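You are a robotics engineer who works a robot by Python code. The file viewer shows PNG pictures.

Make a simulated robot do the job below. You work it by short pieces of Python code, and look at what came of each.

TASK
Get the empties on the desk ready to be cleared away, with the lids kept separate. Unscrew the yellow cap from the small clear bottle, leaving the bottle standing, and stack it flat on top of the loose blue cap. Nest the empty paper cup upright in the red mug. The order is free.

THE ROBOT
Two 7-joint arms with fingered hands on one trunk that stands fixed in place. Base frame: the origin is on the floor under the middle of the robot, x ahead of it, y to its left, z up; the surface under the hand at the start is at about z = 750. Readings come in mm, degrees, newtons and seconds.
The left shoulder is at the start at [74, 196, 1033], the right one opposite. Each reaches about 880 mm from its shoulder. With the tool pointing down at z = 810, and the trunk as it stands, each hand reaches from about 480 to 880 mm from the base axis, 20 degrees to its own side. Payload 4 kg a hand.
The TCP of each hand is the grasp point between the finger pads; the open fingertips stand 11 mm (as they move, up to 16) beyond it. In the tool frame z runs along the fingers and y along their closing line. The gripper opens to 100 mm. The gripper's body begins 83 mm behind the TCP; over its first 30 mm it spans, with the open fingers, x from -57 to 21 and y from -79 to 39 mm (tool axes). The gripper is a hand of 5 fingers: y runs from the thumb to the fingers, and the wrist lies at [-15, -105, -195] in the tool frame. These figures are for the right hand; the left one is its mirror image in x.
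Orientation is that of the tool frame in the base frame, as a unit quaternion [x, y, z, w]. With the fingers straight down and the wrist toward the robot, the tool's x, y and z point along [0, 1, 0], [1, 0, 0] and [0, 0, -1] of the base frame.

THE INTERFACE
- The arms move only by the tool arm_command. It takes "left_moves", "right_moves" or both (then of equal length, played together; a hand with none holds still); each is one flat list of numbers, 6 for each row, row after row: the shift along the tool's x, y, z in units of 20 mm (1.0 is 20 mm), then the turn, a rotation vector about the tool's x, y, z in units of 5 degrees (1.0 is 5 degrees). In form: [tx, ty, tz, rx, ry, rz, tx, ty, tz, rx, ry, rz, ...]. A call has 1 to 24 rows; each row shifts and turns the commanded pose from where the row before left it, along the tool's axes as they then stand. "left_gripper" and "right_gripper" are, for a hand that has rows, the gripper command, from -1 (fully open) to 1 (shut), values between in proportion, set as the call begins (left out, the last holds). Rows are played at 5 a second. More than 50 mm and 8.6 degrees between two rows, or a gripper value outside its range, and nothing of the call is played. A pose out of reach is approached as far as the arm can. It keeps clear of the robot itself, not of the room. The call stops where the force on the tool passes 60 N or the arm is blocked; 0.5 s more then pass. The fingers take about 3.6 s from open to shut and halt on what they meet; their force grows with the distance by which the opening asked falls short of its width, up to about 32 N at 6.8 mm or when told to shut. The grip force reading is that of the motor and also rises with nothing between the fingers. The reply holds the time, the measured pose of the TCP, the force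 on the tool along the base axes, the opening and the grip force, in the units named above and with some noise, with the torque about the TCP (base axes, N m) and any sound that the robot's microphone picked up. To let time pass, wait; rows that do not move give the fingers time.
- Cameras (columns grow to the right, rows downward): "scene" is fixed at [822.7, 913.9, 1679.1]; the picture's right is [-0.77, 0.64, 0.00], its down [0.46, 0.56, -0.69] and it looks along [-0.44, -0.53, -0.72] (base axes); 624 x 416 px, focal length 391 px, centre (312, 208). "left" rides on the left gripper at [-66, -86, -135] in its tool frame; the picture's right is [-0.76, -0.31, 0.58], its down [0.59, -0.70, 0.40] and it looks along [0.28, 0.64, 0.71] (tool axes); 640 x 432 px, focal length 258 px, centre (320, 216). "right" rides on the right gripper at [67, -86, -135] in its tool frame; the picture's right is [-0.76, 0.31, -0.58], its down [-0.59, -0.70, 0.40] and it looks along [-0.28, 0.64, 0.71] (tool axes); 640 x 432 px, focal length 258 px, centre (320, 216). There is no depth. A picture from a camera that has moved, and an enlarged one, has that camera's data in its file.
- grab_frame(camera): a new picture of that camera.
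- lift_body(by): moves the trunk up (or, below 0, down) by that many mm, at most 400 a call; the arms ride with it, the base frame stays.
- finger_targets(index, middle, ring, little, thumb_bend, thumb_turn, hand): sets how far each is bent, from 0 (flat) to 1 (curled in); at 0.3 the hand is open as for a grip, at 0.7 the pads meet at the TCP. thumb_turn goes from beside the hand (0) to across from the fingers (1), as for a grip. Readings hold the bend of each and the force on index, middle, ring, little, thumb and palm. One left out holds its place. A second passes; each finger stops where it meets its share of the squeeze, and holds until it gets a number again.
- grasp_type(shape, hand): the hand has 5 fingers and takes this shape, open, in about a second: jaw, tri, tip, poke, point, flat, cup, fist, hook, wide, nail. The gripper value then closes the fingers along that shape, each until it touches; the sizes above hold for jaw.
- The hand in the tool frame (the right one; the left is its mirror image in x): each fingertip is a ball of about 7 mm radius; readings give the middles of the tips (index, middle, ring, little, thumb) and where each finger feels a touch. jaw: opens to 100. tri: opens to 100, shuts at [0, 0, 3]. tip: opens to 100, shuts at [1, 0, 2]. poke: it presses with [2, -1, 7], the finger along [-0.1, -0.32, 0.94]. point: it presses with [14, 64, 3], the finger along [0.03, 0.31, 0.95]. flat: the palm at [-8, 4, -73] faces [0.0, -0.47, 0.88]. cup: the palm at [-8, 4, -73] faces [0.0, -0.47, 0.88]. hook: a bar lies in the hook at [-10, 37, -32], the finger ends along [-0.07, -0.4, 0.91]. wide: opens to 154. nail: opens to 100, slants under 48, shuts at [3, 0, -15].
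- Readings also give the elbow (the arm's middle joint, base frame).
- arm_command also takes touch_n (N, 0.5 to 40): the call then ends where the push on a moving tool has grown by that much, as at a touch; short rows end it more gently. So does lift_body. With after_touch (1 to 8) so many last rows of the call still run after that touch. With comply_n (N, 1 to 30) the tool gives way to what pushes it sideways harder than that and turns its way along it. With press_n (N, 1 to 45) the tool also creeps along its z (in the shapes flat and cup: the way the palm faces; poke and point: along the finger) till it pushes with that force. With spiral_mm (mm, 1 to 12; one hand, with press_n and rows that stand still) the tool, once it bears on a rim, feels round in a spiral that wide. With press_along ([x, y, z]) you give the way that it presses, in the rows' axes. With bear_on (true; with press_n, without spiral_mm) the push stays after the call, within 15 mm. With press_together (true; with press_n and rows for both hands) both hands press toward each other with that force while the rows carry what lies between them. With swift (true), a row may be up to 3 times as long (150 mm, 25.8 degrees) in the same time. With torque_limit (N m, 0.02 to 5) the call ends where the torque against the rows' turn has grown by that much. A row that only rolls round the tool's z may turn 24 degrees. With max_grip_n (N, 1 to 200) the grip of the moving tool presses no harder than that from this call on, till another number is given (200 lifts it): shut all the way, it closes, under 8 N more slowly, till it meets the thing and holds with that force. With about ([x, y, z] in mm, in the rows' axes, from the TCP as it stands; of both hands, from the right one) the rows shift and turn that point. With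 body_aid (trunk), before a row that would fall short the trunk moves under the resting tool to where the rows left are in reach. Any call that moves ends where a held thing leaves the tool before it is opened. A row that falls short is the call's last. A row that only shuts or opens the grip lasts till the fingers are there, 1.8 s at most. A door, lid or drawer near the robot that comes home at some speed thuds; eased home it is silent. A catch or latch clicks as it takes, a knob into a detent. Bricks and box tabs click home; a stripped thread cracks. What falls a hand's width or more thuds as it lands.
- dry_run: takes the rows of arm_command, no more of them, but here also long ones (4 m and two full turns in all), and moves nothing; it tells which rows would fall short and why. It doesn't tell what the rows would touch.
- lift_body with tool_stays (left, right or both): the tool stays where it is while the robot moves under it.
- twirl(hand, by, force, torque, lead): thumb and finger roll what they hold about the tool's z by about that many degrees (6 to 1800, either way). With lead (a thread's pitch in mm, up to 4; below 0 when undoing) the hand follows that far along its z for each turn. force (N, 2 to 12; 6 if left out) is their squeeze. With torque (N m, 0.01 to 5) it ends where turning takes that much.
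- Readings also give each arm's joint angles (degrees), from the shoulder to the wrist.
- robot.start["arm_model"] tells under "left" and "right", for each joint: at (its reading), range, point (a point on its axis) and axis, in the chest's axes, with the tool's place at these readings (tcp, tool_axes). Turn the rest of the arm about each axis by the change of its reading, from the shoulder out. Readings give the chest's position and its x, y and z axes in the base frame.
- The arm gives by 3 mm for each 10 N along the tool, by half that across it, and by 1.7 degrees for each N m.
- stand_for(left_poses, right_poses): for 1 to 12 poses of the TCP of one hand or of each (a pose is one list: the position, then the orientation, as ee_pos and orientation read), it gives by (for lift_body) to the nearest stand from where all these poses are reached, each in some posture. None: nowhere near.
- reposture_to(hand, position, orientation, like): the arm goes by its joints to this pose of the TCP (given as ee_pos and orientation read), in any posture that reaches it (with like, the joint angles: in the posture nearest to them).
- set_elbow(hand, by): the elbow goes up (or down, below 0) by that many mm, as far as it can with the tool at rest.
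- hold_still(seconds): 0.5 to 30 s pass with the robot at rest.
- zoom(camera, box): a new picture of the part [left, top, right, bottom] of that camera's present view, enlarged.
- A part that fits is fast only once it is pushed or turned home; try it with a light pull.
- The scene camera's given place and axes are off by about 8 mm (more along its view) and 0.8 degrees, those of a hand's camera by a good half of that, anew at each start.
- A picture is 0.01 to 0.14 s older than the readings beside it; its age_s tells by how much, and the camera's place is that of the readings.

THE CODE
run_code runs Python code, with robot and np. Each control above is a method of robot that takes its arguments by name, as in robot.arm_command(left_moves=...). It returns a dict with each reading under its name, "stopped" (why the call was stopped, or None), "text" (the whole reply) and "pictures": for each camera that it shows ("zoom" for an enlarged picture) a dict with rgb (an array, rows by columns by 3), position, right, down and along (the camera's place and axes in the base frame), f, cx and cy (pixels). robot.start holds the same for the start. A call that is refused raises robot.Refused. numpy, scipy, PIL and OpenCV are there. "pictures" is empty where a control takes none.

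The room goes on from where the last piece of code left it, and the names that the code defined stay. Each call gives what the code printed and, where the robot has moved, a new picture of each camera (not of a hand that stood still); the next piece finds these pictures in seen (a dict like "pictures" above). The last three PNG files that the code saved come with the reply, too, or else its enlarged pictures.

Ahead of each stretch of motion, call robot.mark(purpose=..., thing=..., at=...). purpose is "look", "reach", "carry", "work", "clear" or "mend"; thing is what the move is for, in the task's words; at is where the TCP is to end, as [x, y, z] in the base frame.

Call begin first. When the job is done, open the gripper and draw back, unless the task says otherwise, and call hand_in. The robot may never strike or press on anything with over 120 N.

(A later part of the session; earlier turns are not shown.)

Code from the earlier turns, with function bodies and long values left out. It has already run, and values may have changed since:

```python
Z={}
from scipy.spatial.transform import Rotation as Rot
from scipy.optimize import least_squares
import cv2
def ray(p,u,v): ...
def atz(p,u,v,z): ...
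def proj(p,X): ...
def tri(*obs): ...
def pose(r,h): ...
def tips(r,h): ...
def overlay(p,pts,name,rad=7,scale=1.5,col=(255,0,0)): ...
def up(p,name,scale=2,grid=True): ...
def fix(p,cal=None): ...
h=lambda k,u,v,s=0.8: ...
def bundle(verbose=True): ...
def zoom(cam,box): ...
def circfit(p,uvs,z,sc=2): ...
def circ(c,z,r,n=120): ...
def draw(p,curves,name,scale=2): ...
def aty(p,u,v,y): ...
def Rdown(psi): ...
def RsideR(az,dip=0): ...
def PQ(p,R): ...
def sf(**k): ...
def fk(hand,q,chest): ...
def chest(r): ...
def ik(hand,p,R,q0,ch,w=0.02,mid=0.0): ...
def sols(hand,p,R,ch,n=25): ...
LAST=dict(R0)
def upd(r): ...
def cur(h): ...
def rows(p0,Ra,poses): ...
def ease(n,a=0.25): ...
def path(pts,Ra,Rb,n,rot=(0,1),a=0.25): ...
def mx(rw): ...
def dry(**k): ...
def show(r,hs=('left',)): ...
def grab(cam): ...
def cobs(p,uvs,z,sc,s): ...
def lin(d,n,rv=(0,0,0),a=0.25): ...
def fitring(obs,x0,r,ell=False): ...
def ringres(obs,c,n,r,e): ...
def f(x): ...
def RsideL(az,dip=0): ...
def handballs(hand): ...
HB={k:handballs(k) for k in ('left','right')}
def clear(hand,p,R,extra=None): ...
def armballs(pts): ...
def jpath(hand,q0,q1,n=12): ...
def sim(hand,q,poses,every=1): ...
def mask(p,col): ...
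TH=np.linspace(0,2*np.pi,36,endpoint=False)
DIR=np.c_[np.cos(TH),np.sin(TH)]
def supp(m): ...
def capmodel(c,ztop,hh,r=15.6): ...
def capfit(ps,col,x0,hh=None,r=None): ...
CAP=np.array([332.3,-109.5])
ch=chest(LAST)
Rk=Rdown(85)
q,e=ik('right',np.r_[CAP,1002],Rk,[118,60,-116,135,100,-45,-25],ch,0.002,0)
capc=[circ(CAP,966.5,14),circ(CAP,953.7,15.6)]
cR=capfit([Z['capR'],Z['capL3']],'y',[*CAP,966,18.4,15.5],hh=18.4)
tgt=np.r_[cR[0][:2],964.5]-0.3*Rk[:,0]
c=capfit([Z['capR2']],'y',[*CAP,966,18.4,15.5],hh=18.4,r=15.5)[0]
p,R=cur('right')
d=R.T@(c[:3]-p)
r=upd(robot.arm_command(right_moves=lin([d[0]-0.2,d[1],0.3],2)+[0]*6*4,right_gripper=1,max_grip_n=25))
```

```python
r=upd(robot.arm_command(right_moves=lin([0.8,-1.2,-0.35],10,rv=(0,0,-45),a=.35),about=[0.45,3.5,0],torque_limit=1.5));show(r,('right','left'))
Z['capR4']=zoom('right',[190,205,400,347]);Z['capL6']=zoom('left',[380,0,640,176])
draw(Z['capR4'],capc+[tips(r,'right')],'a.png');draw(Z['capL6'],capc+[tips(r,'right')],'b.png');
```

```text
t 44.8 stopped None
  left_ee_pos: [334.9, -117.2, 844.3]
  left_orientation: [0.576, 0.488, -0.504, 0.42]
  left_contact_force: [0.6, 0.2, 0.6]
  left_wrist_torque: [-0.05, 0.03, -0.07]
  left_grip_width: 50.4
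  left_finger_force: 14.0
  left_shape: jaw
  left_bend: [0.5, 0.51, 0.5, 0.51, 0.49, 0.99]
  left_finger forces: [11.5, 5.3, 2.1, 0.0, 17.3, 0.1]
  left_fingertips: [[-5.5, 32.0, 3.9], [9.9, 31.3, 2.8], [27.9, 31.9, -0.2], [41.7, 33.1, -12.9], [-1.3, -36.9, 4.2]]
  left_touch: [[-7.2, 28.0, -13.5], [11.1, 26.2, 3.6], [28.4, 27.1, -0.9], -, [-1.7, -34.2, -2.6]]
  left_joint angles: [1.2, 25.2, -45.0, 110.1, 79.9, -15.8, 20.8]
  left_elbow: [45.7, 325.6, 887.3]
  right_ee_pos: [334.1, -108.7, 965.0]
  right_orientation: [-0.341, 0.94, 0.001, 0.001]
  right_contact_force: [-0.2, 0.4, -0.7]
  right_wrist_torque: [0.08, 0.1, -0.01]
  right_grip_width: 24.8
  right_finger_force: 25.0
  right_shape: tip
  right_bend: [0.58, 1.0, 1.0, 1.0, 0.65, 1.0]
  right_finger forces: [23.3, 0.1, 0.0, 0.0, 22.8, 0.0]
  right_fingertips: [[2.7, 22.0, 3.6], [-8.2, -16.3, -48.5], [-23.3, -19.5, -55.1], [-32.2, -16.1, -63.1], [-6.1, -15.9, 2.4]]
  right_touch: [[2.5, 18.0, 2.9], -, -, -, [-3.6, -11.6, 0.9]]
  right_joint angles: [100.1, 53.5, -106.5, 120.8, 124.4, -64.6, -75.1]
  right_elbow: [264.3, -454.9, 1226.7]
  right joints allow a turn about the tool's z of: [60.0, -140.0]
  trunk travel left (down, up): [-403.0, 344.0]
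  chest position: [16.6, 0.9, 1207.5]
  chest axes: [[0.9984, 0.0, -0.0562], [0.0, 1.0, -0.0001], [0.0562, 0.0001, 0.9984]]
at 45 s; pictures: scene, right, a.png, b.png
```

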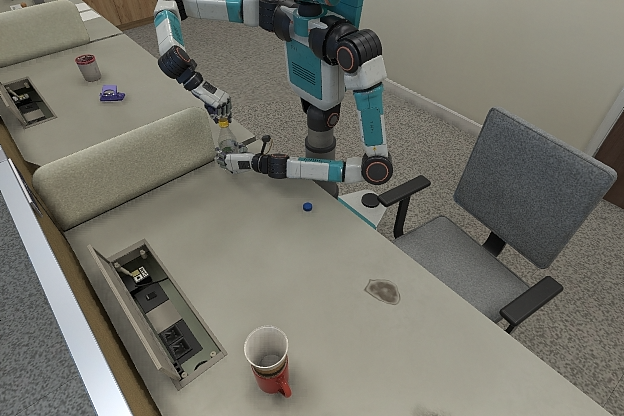

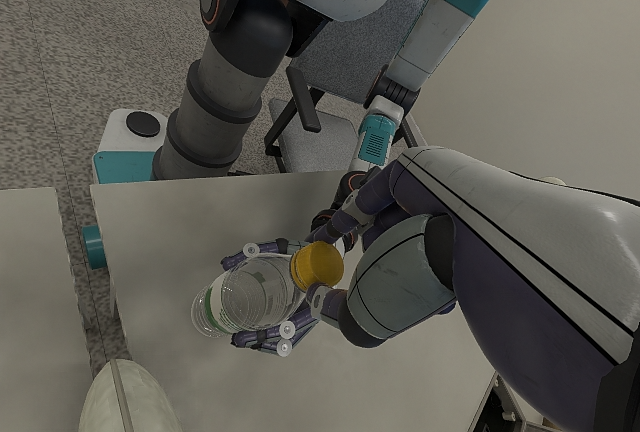

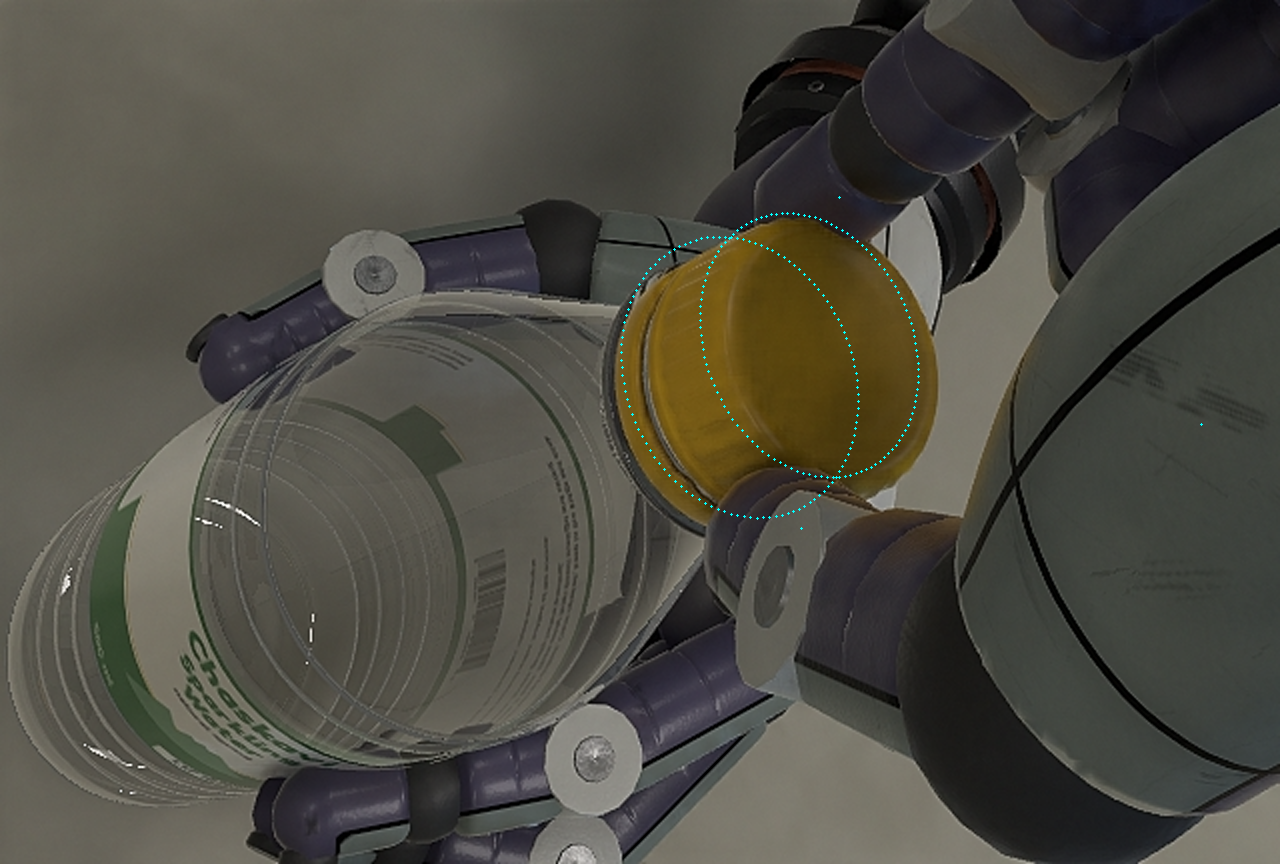

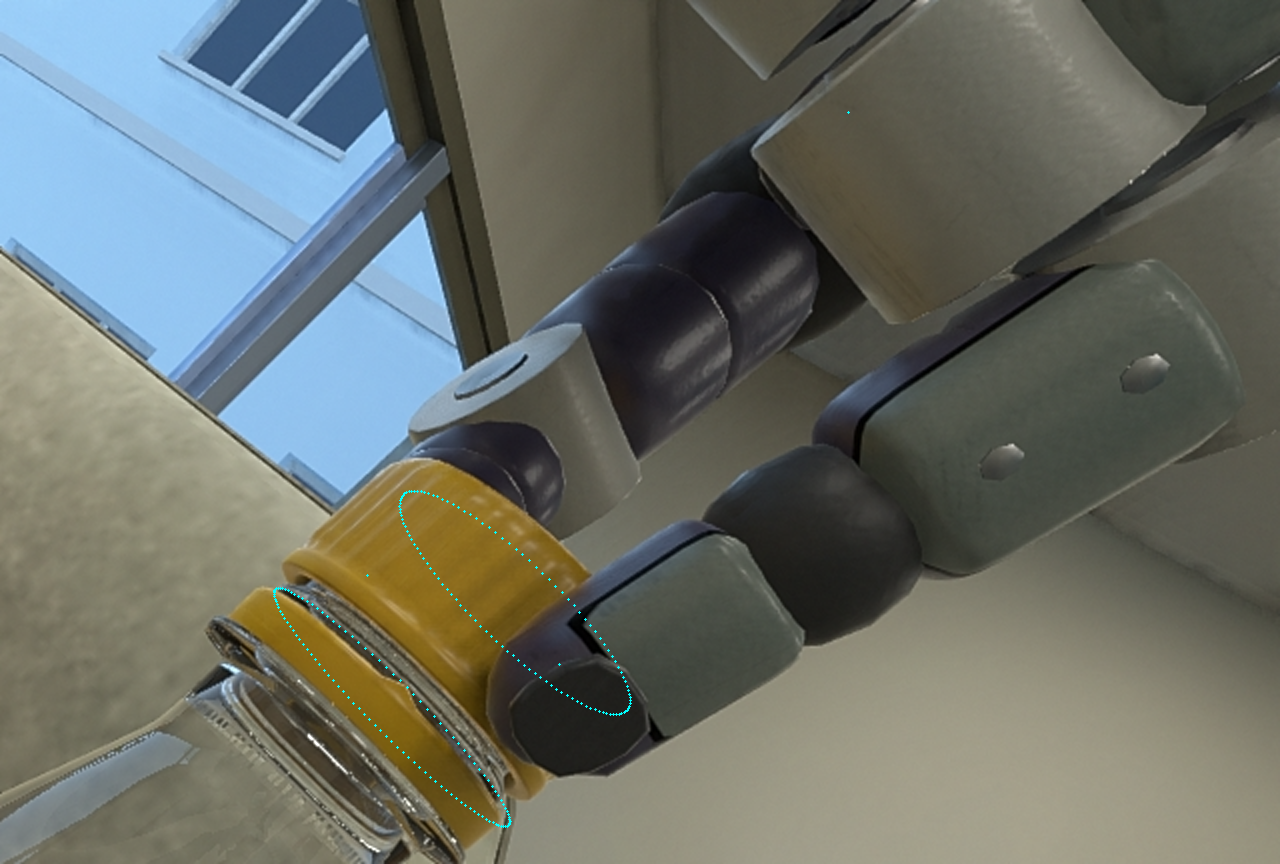

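```python
r=upd(robot.twirl(hand='right',by=-720,force=6,lead=-3));show(r,('right','left'))
Z['capR5']=zoom('right',[190,205,400,347]);Z['capL7']=zoom('left',[380,0,640,176])
draw(Z['capR5'],[tips(r,'right')],'a.png');draw(Z['capL7'],[tips(r,'right')],'b.png');
```

```text
t 62.8 stopped it has come off its thread and is still held
  left_ee_pos: [334.7, -117.2, 844.1]
  left_orientation: [0.576, 0.489, -0.504, 0.419]
  left_contact_force: [0.1, -0.1, 1.2]
  left_wrist_torque: [-0.01, 0.05, -0.03]
  left_grip_width: 52.3
  left_finger_force: 14.5
  left_shape: jaw
  left_bend: [0.5, 0.51, 0.5, 0.39, 0.48, 1.0]
  left_finger forces: [10.3, 5.5, 2.0, 0.0, 17.5, 0.1]
  left_fingertips: [[-4.4, 32.0, 4.1], [9.9, 31.3, 2.8], [27.1, 32.0, 0.1], [43.1, 46.0, -17.0], [0.0, -36.6, 3.5]]
  left_touch: [[-6.4, 27.7, -14.0], [11.1, 25.7, 1.6], [27.2, 27.0, -0.1], -, [0.0, -32.9, -0.3]]
  left_joint angles: [1.0, 25.0, -44.6, 110.3, 79.1, -16.2, 21.4]
  left_elbow: [44.2, 321.0, 884.5]
  right_ee_pos: [334.5, -108.7, 972.7]
  right_orientation: [0.985, -0.172, -0.001, -0.002]
  right_contact_force: [-1.1, 0.3, 0.0]
  right_wrist_torque: [0.03, 0.0, 0.01]
  right_grip_width: 25.9
  right_finger_force: 5.8
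  right_shape: tip
  right_bend: [0.58, 1.0, 1.0, 1.0, 0.58, 1.0]
  right_finger forces: [5.1, 0.0, 0.0, 0.0, 5.0, 0.0]
  right_fingertips: [[0.2, 18.8, 3.1], [-7.8, -14.8, -48.9], [-22.7, -19.1, -56.3], [-32.2, -16.1, -63.1], [0.6, -21.7, 2.7]]
  right_touch: [[1.0, 15.3, 3.4], -, -, -, [0.8, -16.2, 1.2]]
  right_joint angles: [100.0, 25.4, -103.6, 122.2, 105.8, -110.9, -152.8]
  right_elbow: [357.2, -315.7, 1236.6]
  trunk travel left (down, up): [-405.0, 341.0]
  chest position: [16.6, 0.8, 1207.0]
  chest axes: [[0.9984, 0.0, -0.0564], [0.0, 1.0, -0.0001], [0.0564, 0.0001, 0.9984]]
  fingers rolled: -240.0
  strokes: 3
  stopped: it has come off its thread and is still held
at 63 s; pictures: scene, right, a.png, b.png
```

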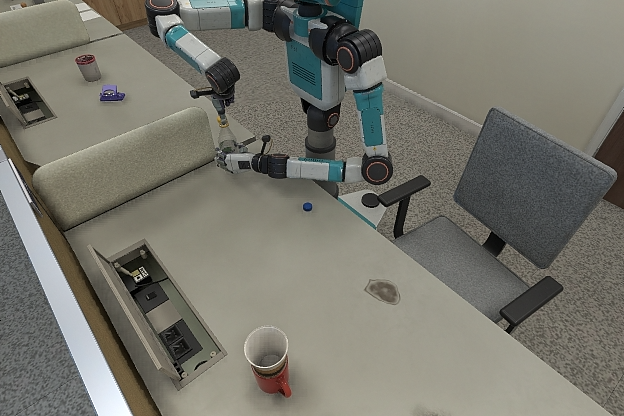

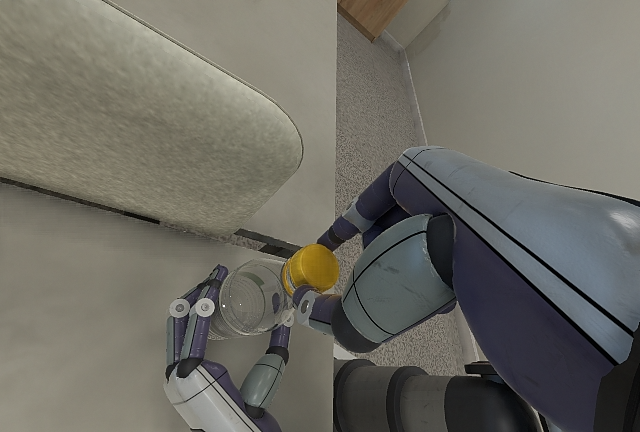

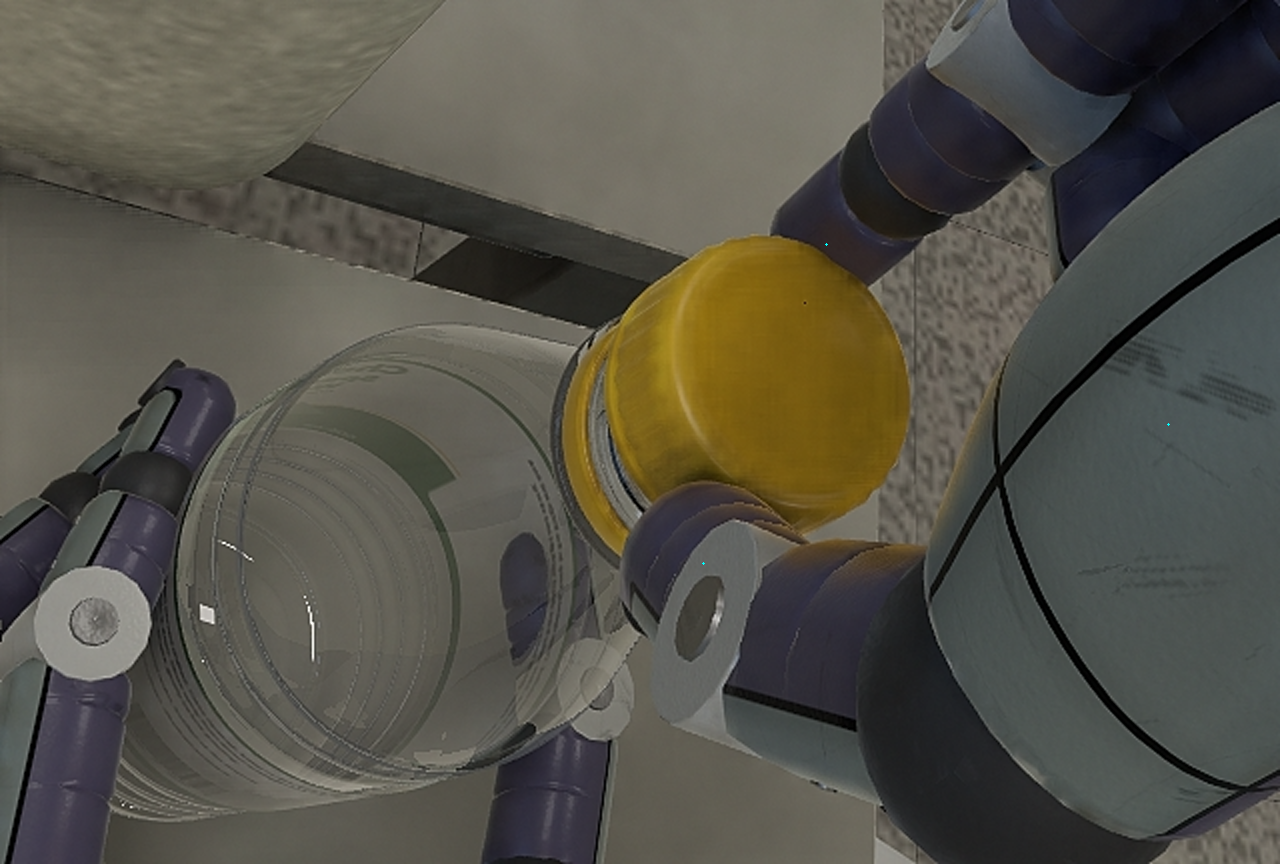

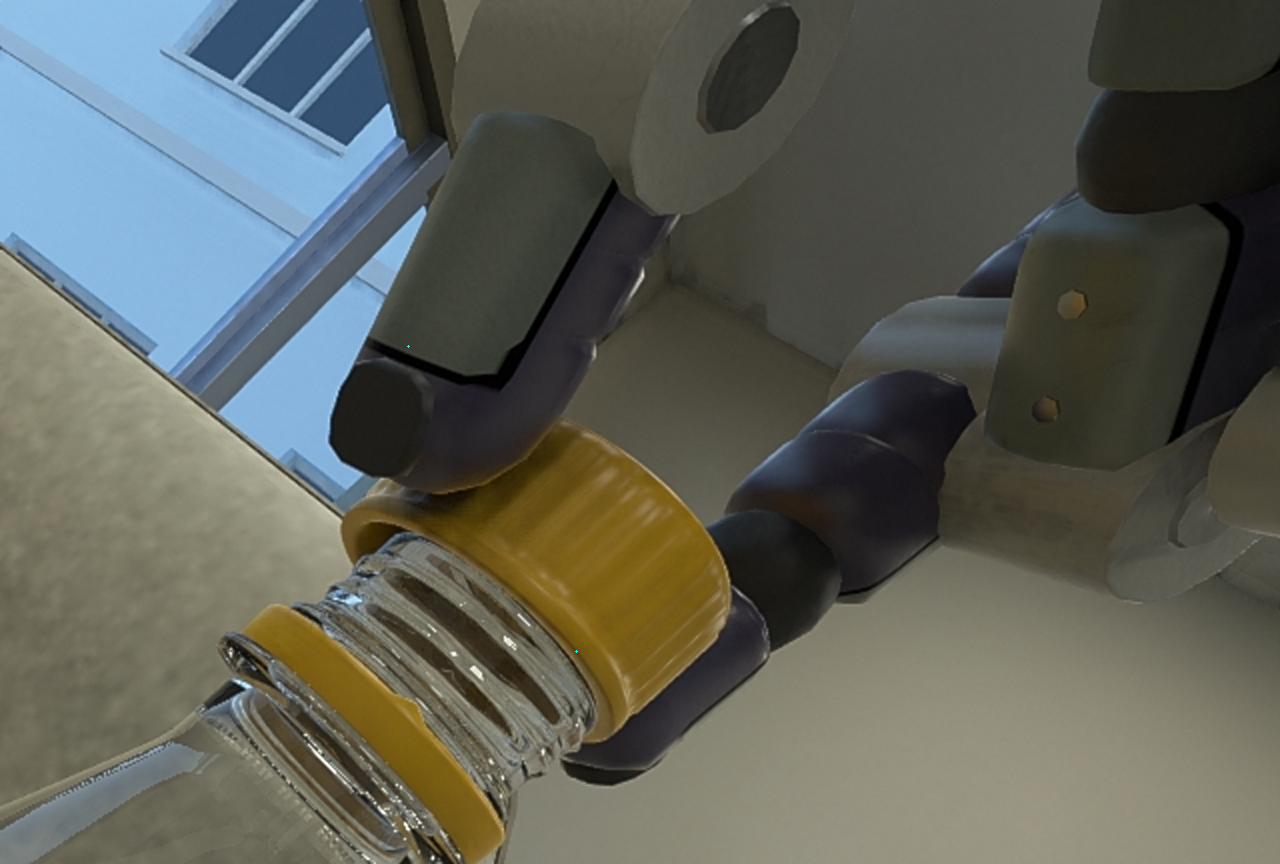

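```python
BLUE=np.array([250.0,220.0])
robot.mark(purpose='carry',thing='yellow cap',at=[*map(float,BLUE),774])
r=upd(robot.arm_command(right_moves=lin([0,0,-30],6,a=.5)));show(r,('right',));print(r['left_contact_force'])
Z['capR6']=zoom('right',[190,205,400,347]);Z['L7']=grab('left');Z['b8']=zoom('scene',[170,100,290,180])
up(Z['capR6'],'a.png',1.5);up(Z['L7'],'b.png',1.5);up(Z['b8'],'c.png',1.5)
ch=chest(LAST);p,R=cur('right');pl,Rl=cur('left')
def psi_of(R): return np.degrees(np.arctan2(R[1,1],R[0,1]))%360
AR=path([p,[300,60,1015],[*BLUE,990],[*BLUE,900]],R,Rdown(105),24,a=.25)
AL=[(pl,Rl)]*6+path([pl,pl-130*Rl[:,2],[350,250,875],[330,420,870]],Rl,Rl,18,a=.33)
print(mx(rows(p,R,AR)),mx(rows(pl,Rl,AL)))
print(dry(right_moves=rows(p,R,AR),left_moves=rows(pl,Rl,AL)))
q=sim('right',LAST['right_joint angles'],AR,3);q=sim('right',q,path([[*BLUE,900],[*BLUE,774]],Rdown(105),Rdown(105),6),2)
print([a[0].round().tolist() for a in AL[5:12]])
```

```text
t 64.5 stopped None
  right_ee_pos: [334.7, -109.5, 1004.3]
  right_orientation: [0.985, -0.172, -0.001, -0.002]
  right_contact_force: [-0.4, 0.0, -0.2]
  right_wrist_torque: [0.01, 0.01, 0.05]
  right_grip_width: 22.0
  right_finger_force: 24.9
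  right_shape: tip
  right_bend: [0.61, 1.0, 1.0, 1.0, 0.58, 1.0]
  right_finger forces: [24.8, 0.0, 0.1, 0.1, 24.7, 0.1]
  right_fingertips: [[-0.4, 16.4, 4.0], [-7.8, -14.8, -48.9], [-23.0, -18.5, -54.2], [-32.2, -16.1, -63.1], [0.2, -22.0, 3.3]]
  right_touch: [[0.9, 14.2, 2.6], -, -, -, [0.6, -16.9, 2.5]]
  right_joint angles: [111.9, 23.5, -110.6, 122.6, 112.9, -104.0, -156.5]
  right_elbow: [348.5, -306.0, 1301.4]
  right joints allow a turn about the tool's z of: [180.0, -20.0]
  trunk travel left (down, up): [-405.0, 341.0]
  chest position: [17.4, 0.5, 1207.8]
  chest axes: [[0.9985, 0.0, -0.0556], [0.0, 1.0, 0.0], [0.0556, 0.0, 0.9985]]
[1.0, 0.3, 1.1]
(24, np.float64(21.1), np.float64(7.6)) (24, np.float64(41.0), np.float64(0.0))
every row is in reach
left fingertips at the last pose, as now bent (base frame): [[360.0, 409.0, 875.0], [360.0, 412.0, 859.0], [362.0, 417.0, 843.0], [385.0, 435.0, 829.0], [293.0, 422.0, 870.0]]
right fingertips at the last pose, as now bent (base frame): [[246.0, 236.0, 894.0], [262.0, 207.0, 947.0], [277.0, 207.0, 953.0], [285.0, 212.0, 961.0], [255.0, 198.0, 895.0]]
0 [ 334. -106. 1005.] [ 112.   23. -110.  122.  114. -104. -156.] 0.0 elb [ 350. -304. 1302.] [ 45.  40. 242.]
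3 [ 327.  -74. 1006.] [ 111.   19. -109.  116.  121. -101. -146.] 0.0 elb [ 358. -280. 1300.] [ 40.  79. 244.]
6 [ 315.  -15. 1009.] [ 110.   13. -108.  108.  132.  -94. -129.] 0.0 elb [ 366. -246. 1297.] [ 78. 155. 247.]
9 [ 300.   47. 1009.] [ 109.    9. -107.  103.  139.  -83. -111.] 0.0 elb [ 369. -220. 1294.] [151. 231. 247.]
12 [ 284.  108. 1006.] [ 110.    5. -108.  102.  143.  -68.  -93.] 0.0 elb [ 370. -199. 1297.] [192. 237. 244.]
15 [266. 167. 995.] [ 112.    1. -111.  104.  144.  -48.  -73.] 0.0 elb [ 365. -172. 1310.] [213. 247. 233.]
18 [253. 210. 953.] [ 118.   -7. -120.  107.  145.  -22.  -54.] 0.0 elb [ 350. -126. 1332.] [228. 265. 191.]
21 [250. 220. 911.] [ 122.  -16. -130.  111.  151.   -2.  -44.] 0.0 elb [ 330.  -80. 1347.] [205. 271. 149.]
23 [250. 220. 900.] [ 123.  -18. -132.  111.  153.    3.  -41.] 0.0 elb [ 323.  -67. 1349.] [198. 270. 138.]
0 [250. 220. 889.] [ 122.  -19. -133.  111.  153.    4.  -42.] 0.0 elb [ 326.  -63. 1340.] [193. 265. 127.]
2 [250. 220. 837.] [ 114.  -22. -138.  107.  151.    7.  -43.] 0.0 elb [ 335.  -48. 1297.] [171. 241.  75.]
4 [250. 220. 785.] [ 105.  -23. -142.  101.  156.    8.  -53.] 0.1 elb [ 344.  -45. 1246.] [143. 214.  23.]
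5 [250. 220. 774.] [ 103.  -23. -143.  100.  157.    8.  -56.] 0.0 elb [ 345.  -45. 1235.] [137. 208.  12.]
[[335.0, -117.0, 844.0], [336.0, -110.0, 845.0], [338.0, -96.0, 847.0], [342.0, -75.0, 850.0], [345.0, -47.0, 854.0], [349.0, -13.0, 858.0], [352.0, 28.0, 862.0]]
at 64 s; pictures: scene, right, a.png, b.png, c.png
```

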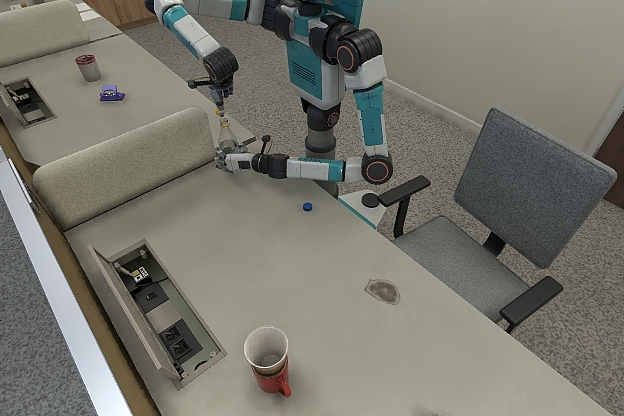

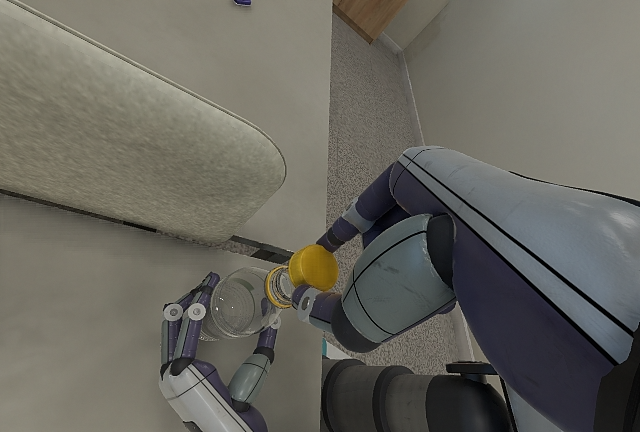

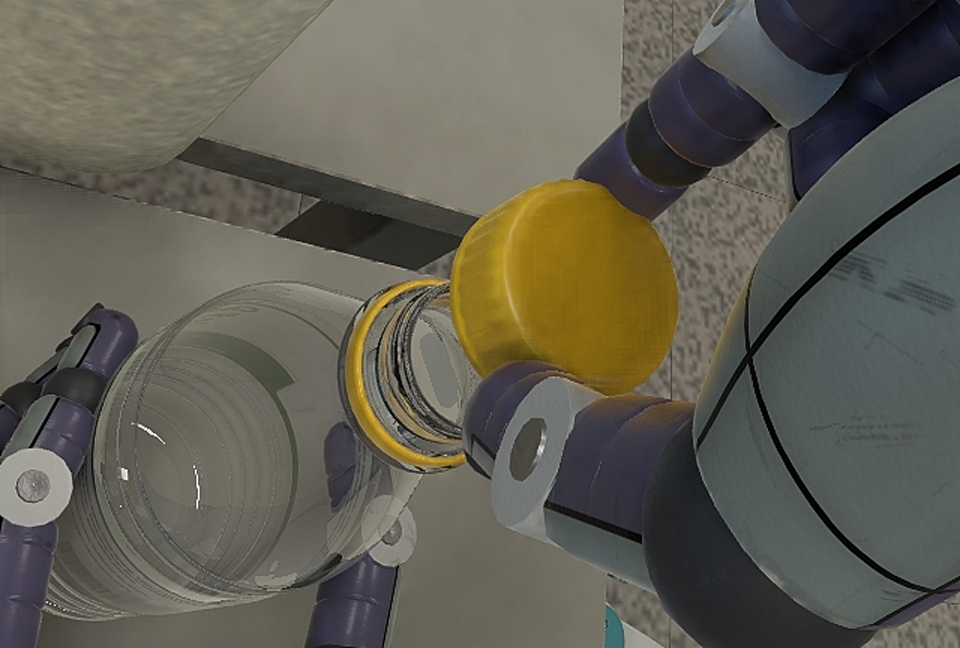

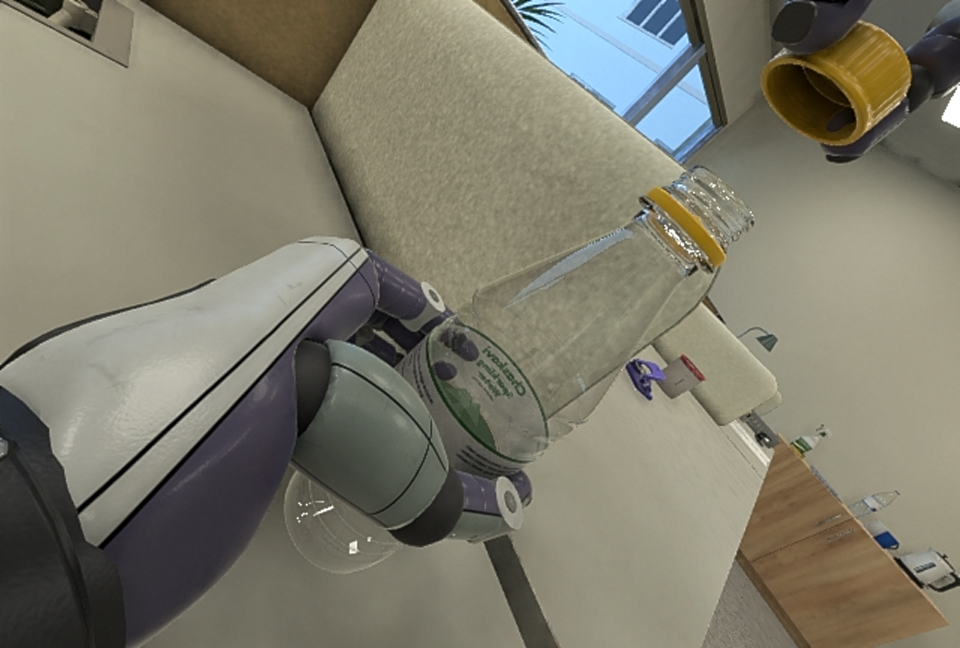

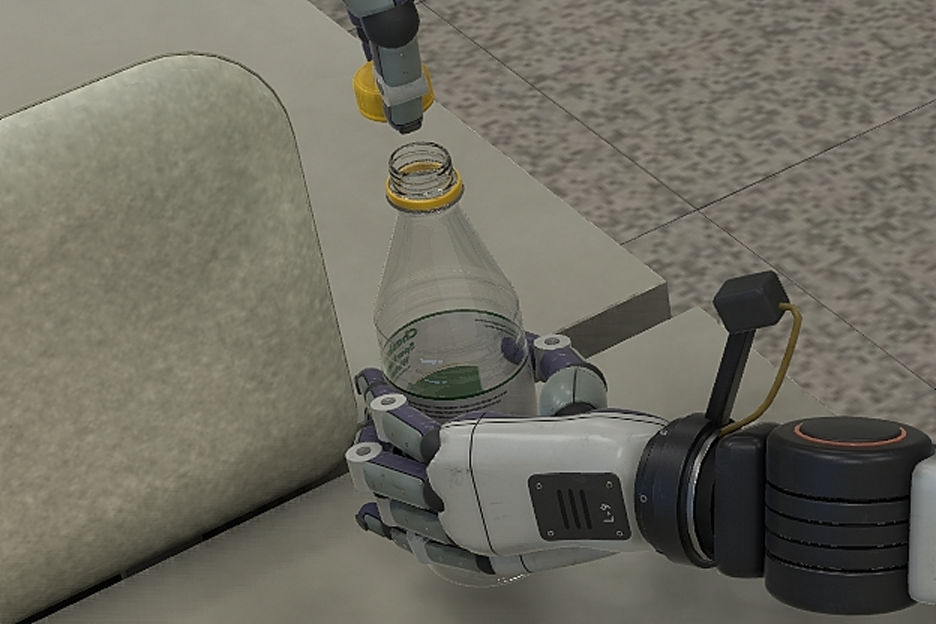

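```python
AR=path([p,[300,60,1015],[*BLUE,1000],[*BLUE,900]],R,Rdown(105),24,a=.25)
AL=[(pl,Rl)]*7+path([pl,pl-130*Rl[:,2]-3*Rl[:,1],[355,250,875],[335,420,870]],Rl,Rl,17,a=.33)
rr,rl=rows(p,R,AR),rows(pl,Rl,AL);print(mx(rr),mx(rl))
def gap(a,b):
    X=a[0]+HB['right'][:,:3]@a[1].T;Y=b[0]+HB['left'][:,:3]@b[1].T
    return (np.linalg.norm(X[:,None]-Y[None],axis=2)-HB['right'][:,3][:,None]-HB['left'][:,3][None]).min()
g=[round(gap(a,b)) for a,b in zip(AR,AL)];print(g)
d=dry(right_moves=rr,left_moves=rl);print(d.split('\n')[0])
if d.startswith('every') and min(g)>35:
    robot.mark(purpose='carry',thing='yellow cap',at=[*map(float,BLUE),774])
    r=upd(robot.arm_command(right_moves=rr,left_moves=rl,left_gripper=-1,max_grip_n=9));show(r,('right','left'))
```

```text
(24, np.float64(21.4), np.float64(7.6)) (24, np.float64(43.4), np.float64(0.0))
[100, 98, 95, 92, 89, 78, 63, 55, 51, 51, 53, 56, 59, 64, 72, 78, 87, 98, 84, 85, 97, 112, 124, 132]
every row is in reach
t 69.8 stopped None
  left_ee_pos: [333.5, 419.4, 870.8]
  left_orientation: [0.576, 0.488, -0.503, 0.42]
  left_contact_force: [0.1, 0.8, 1.1]
  left_wrist_torque: [0.01, 0.03, 0.01]
  left_grip_width: 98.2
  left_finger_force: 0.0
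  left_shape: jaw
  left_bend: [0.3, 0.3, 0.3, 0.31, 0.31, 0.98]
  left_finger forces: [0.0, 0.0, 0.0, 0.1, 0.0, 0.0]
  left_fingertips: [[-5.8, 55.1, -0.3], [11.3, 57.3, 4.2], [26.8, 56.7, -0.5], [42.7, 53.6, -20.7], [-0.1, -58.2, 3.5]]
  left_joint angles: [-11.5, 52.5, 11.5, 66.2, 141.8, -87.6, -23.5]
  left_elbow: [13.9, 473.8, 1003.5]
  right_ee_pos: [250.2, 219.3, 897.6]
  right_orientation: [-0.13, 0.991, -0.003, 0.002]
  right_contact_force: [-0.5, 0.3, -0.5]
  right_wrist_torque: [-0.01, -0.01, 0.01]
  right_grip_width: 24.1
  right_finger_force: 8.9
  right_shape: tip
  right_bend: [0.6, 1.0, 1.0, 1.0, 0.58, 1.0]
  right_finger forces: [10.4, 0.0, 0.0, 0.0, 10.5, 0.0]
  right_fingertips: [[-0.4, 16.4, 4.0], [-7.8, -14.8, -48.9], [-23.0, -18.5, -54.2], [-32.2, -16.1, -63.1], [1.6, -23.6, 3.2]]
  right_touch: [[0.9, 13.1, 2.2], -, -, -, [0.5, -18.1, 2.8]]
  right_joint angles: [114.2, -11.6, -125.9, 111.3, 72.9, -10.7, 31.4]
  right_elbow: [352.7, -103.9, 1311.4]
  left joints allow a turn about the tool's z of: [40.0, -130.0]
  right joints allow a turn about the tool's z of: [110.0, 0.0]
  trunk travel left (down, up): [-405.0, 341.0]
  chest position: [17.2, 0.7, 1208.7]
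  chest axes: [[0.9985, 0.0, -0.0551], [0.0, 1.0, -0.0005], [0.0551, 0.0005, 0.9985]]
at 70 s; pictures: scene, right, left
```

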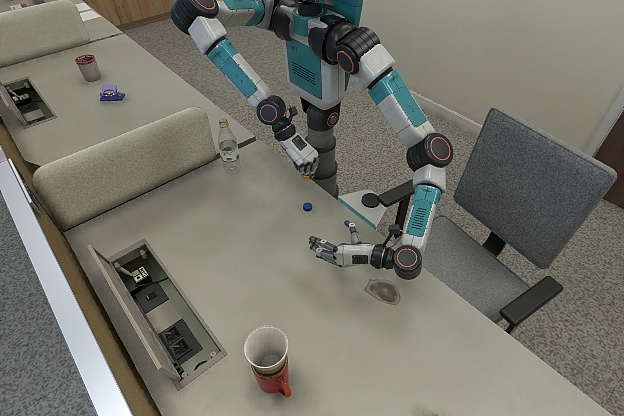

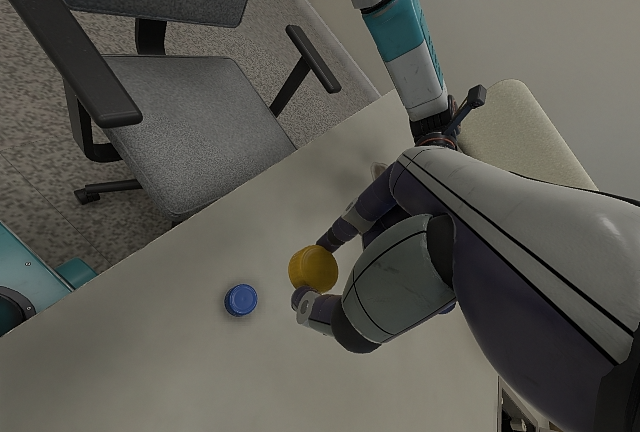

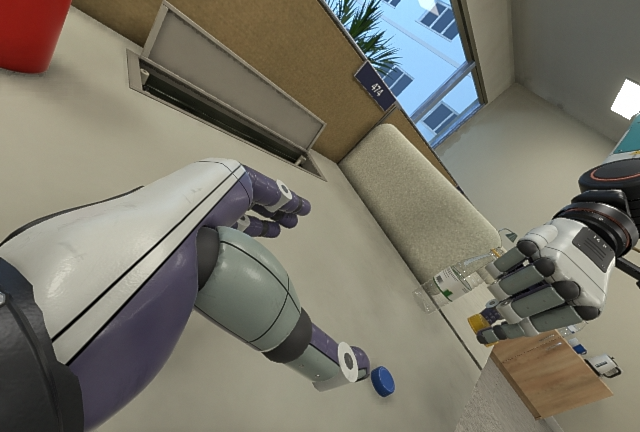

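```python
Z['bR']=zoom('right',[187,264,295,337]);Z['yR']=zoom('right',[260,232,368,305]);Z['bL']=zoom('left',[330,345,438,418]);Z['bS']=zoom('scene',[255,150,360,220])
p,R=cur('right')
print('blue R',capfit([Z['bR']],'b',[*BLUE,763,12.6,15.3]),capfit([Z['bR'],Z['blue'],Z['bL']],'b',[*BLUE,763,12.6,15.3]),capfit([Z['bR'],Z['blue']],'b',[*BLUE,763,12.6,15.3]))
bc=[circ(BLUE,763,13.8),circ(BLUE,750.3,15.4)]
def toolcap(x):
    Q=Rot.from_rotvec(np.radians([x[3],x[4],0])).as_matrix()
    return [p+(np.array(x[:3])+c@Q.T)@R.T for c in (circ([0,0],-6.3,13.8),circ([0,0],6.3,15.5))]
draw(Z['bR'],bc,'a.png');draw(Z['yR'],toolcap([0.7,-2.5,3.2,0,0]),'b.png');draw(Z['bS'],bc+toolcap([0.7,-2.5,3.2,0,0]),'c.png');
```

```text
blue R (array([ 210.121,  130.167, 1009.904,    2.49 ,    1.218]), np.float64(0.08)) (array([248.746, 219.155, 764.014,  13.051,  15.322]), np.float64(0.79)) (array([249.129, 219.715, 762.508,  13.556,  15.357]), np.float64(0.88))
at 70 s; pictures: a.png, b.png, c.png
```

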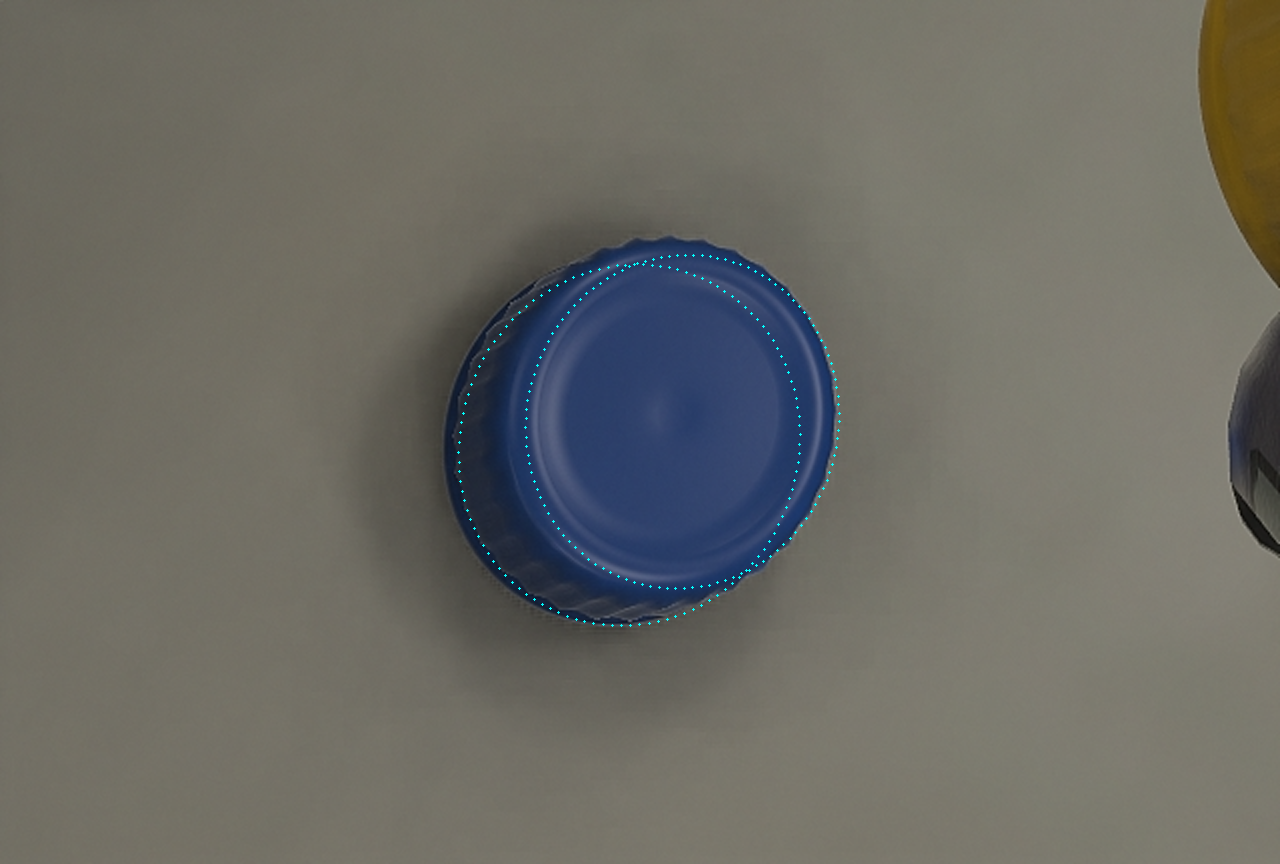

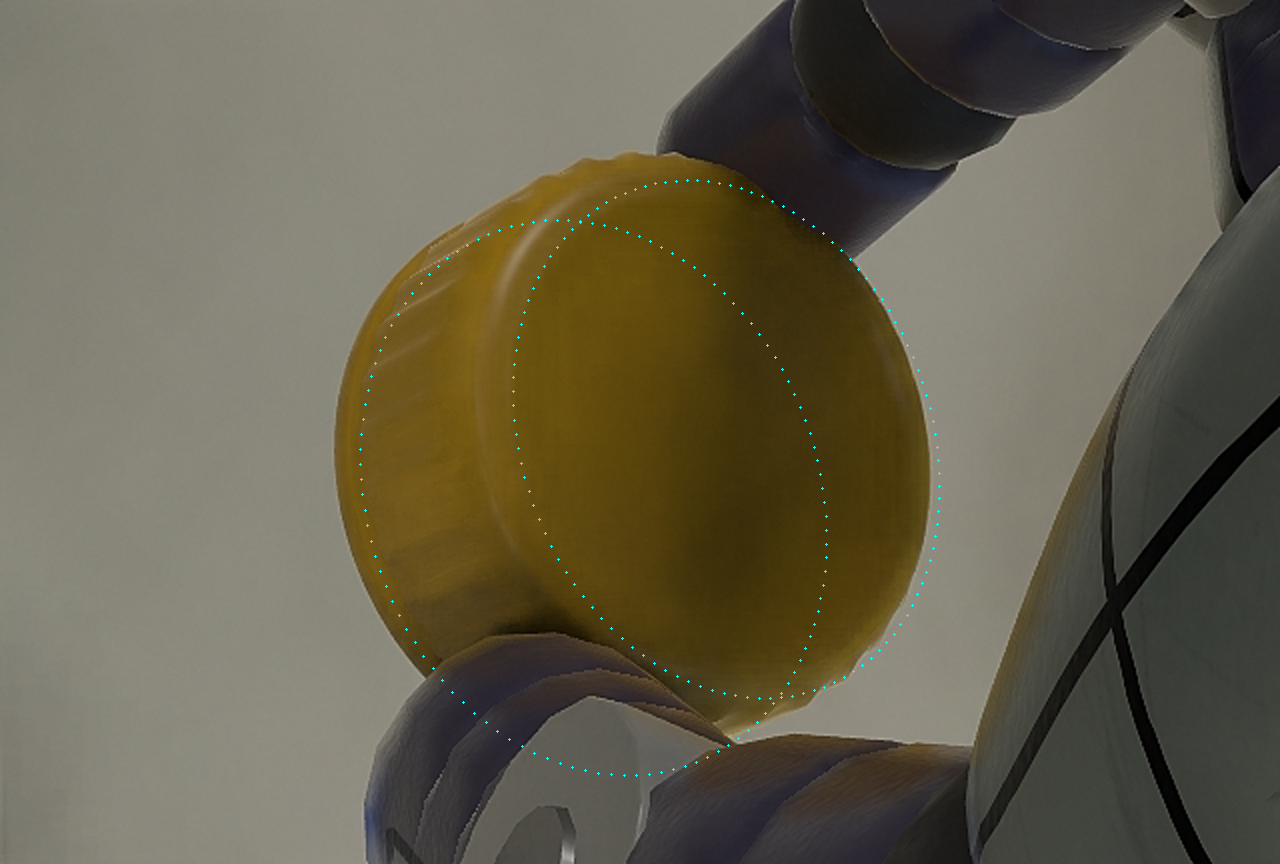

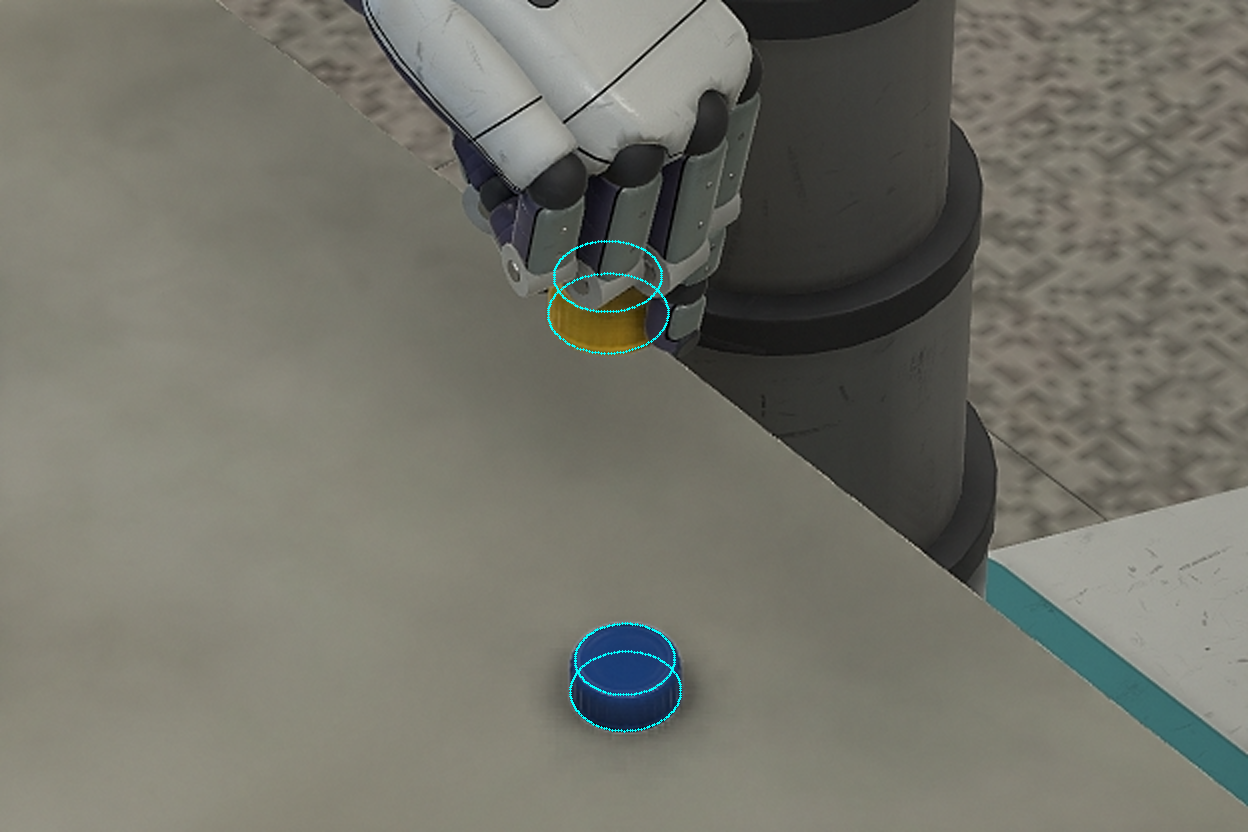

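```python
def mask2(p):
    hsv=cv2.cvtColor(np.ascontiguousarray(p['rgb']),cv2.COLOR_RGB2HSV)
    m=cv2.morphologyEx(cv2.inRange(hsv,(14,130,25),(32,255,255)),cv2.MORPH_OPEN,np.ones((3,3),np.uint8))
    n,l,st,_=cv2.connectedComponentsWithStats(m);return l==1+st[1:,4].argmax()
LOC=capmodel([0,0],6.4,12.8,15.5)*[1,1,-1]
def tm(x,p,R): return p+(np.array(x[:3])+LOC@Rot.from_rotvec(np.radians([x[3],x[4],0])).as_matrix().T)@R.T
def fittool(pic,p,R,bad):
    q=fix(pic);s_=supp(mask2(pic));deg=np.degrees(TH);ok=np.ones(len(TH),bool)
    for a,b in bad: ok&=~((deg>a)&(deg<b))
    s=least_squares(lambda x:np.r_[((proj(q,tm(x,p,R))@DIR.T).max(0)-s_)[ok],(x[1]+2.5)*.5],[0.7,-2.5,3.2,0,0],loss='soft_l1')
    return s.x,np.abs(s.fun).max().round(2),np.sqrt(np.diag(np.linalg.inv(s.jac.T@s.jac)))
y=fittool(Z['yR'],p,R,[(62,152)]);print(y)
print('blue',capfit([Z['bR']],'b',[*BLUE,763,12.8,15.4],hh=12.8,r=15.4))
# bottom rim as the left camera saw it right after the lift
p7=np.array([334.7,-109.5,1004.3]);R7=Rot.from_quat([0.985,-0.172,-0.001,-0.002]).as_matrix();q7=fix(Z['L7'])
uv=np.array([(762,78),(768,103),(790,128),(815,141),(842,146),(862,135),(868,115),(858,90),(835,68),(805,56),(778,57)])/1.5
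def f(x):
    n=Rot.from_rotvec(np.radians([x[3],x[4],0])).apply([0,0,1]);out=[]
    for u,v in uv:
        o,d=ray(q7,u,v);o=R7.T@(o-p7);d=R7.T@d;X=o+d*((x[:3]-o)@n)/(d@n)-x[:3];out.append(np.linalg.norm(X)-15.4)
    return out
s=least_squares(f,[0,-1,9,0,0]);print(s.x,np.abs(s.fun).max())
```

```text
(array([ 1.933, -2.278,  3.967, -3.374, -2.343]), np.float64(1.58), array([0.128, 0.177, 0.292, 0.962, 0.753]))
blue (array([248.893, 219.365, 763.283,  12.8  ,  15.4  ]), np.float64(0.86))
[-4.658  0.141 12.342  2.042 -4.396] 0.2795123401528361
at 70 s; pictures: none, as the robot has not moved
```

```python
BLUE=np.array([249.0,219.5]);yb=np.array([1.7,-2.0,10.3])
tgt=np.r_[BLUE,770]-R@yb
rw=lin(R.T@(tgt-p),10,a=.45);d=dry(right_moves=rw+lin([0,0,12],1));print(d.split('\n')[0])
if d.startswith('every'):
    r=upd(robot.arm_command(right_moves=rw));show(r,('right',));print(tgt)
    p,R=cur('right');bc=[circ(BLUE,763,13.8),circ(BLUE,750.3,15.4)]
    Z['sR']=zoom('right',[240,232,360,313]);Z['sL']=zoom('left',[340,335,448,408]);Z['sS']=zoom('scene',[268,175,346,227])
    draw(Z['sR'],bc+toolcap(y[0]),'a.png');draw(Z['sL'],bc+toolcap(y[0]),'b.png');draw(Z['sS'],bc+toolcap(y[0]),'c.png');
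```

```text
every row is in reach
t 72.2 stopped None
  right_ee_pos: [251.2, 222.9, 780.9]
  right_orientation: [-0.13, 0.991, -0.002, 0.001]
  right_contact_force: [-0.1, 0.2, -0.1]
  right_wrist_torque: [0.03, 0.02, -0.02]
  right_grip_width: 24.1
  right_finger_force: 8.7
  right_shape: tip
  right_bend: [0.6, 1.0, 1.0, 1.0, 0.58, 1.0]
  right_finger forces: [10.4, 0.0, 0.0, 0.1, 10.5, 0.1]
  right_fingertips: [[-0.4, 16.4, 4.0], [-7.8, -14.8, -48.9], [-23.0, -18.5, -54.2], [-32.2, -16.1, -63.1], [1.6, -23.6, 3.2]]
  right_touch: [[0.7, 13.2, 2.7], -, -, -, [-0.3, -18.3, 2.0]]
  right_joint angles: [79.6, -2.7, -118.1, 100.4, 63.2, -30.1, 10.5]
  right_elbow: [364.2, -153.5, 1110.3]
  right joints allow a turn about the tool's z of: [110.0, -10.0]
  trunk travel left (down, up): [-405.0, 341.0]
  chest position: [16.4, 0.3, 1208.4]
  chest axes: [[0.9984, 0.0, -0.056], [0.0, 1.0, -0.0002], [0.056, 0.0002, 0.9984]]
[250.078 221.927 780.292]
at 72 s; pictures: scene, right, a.png, b.png, c.png
```

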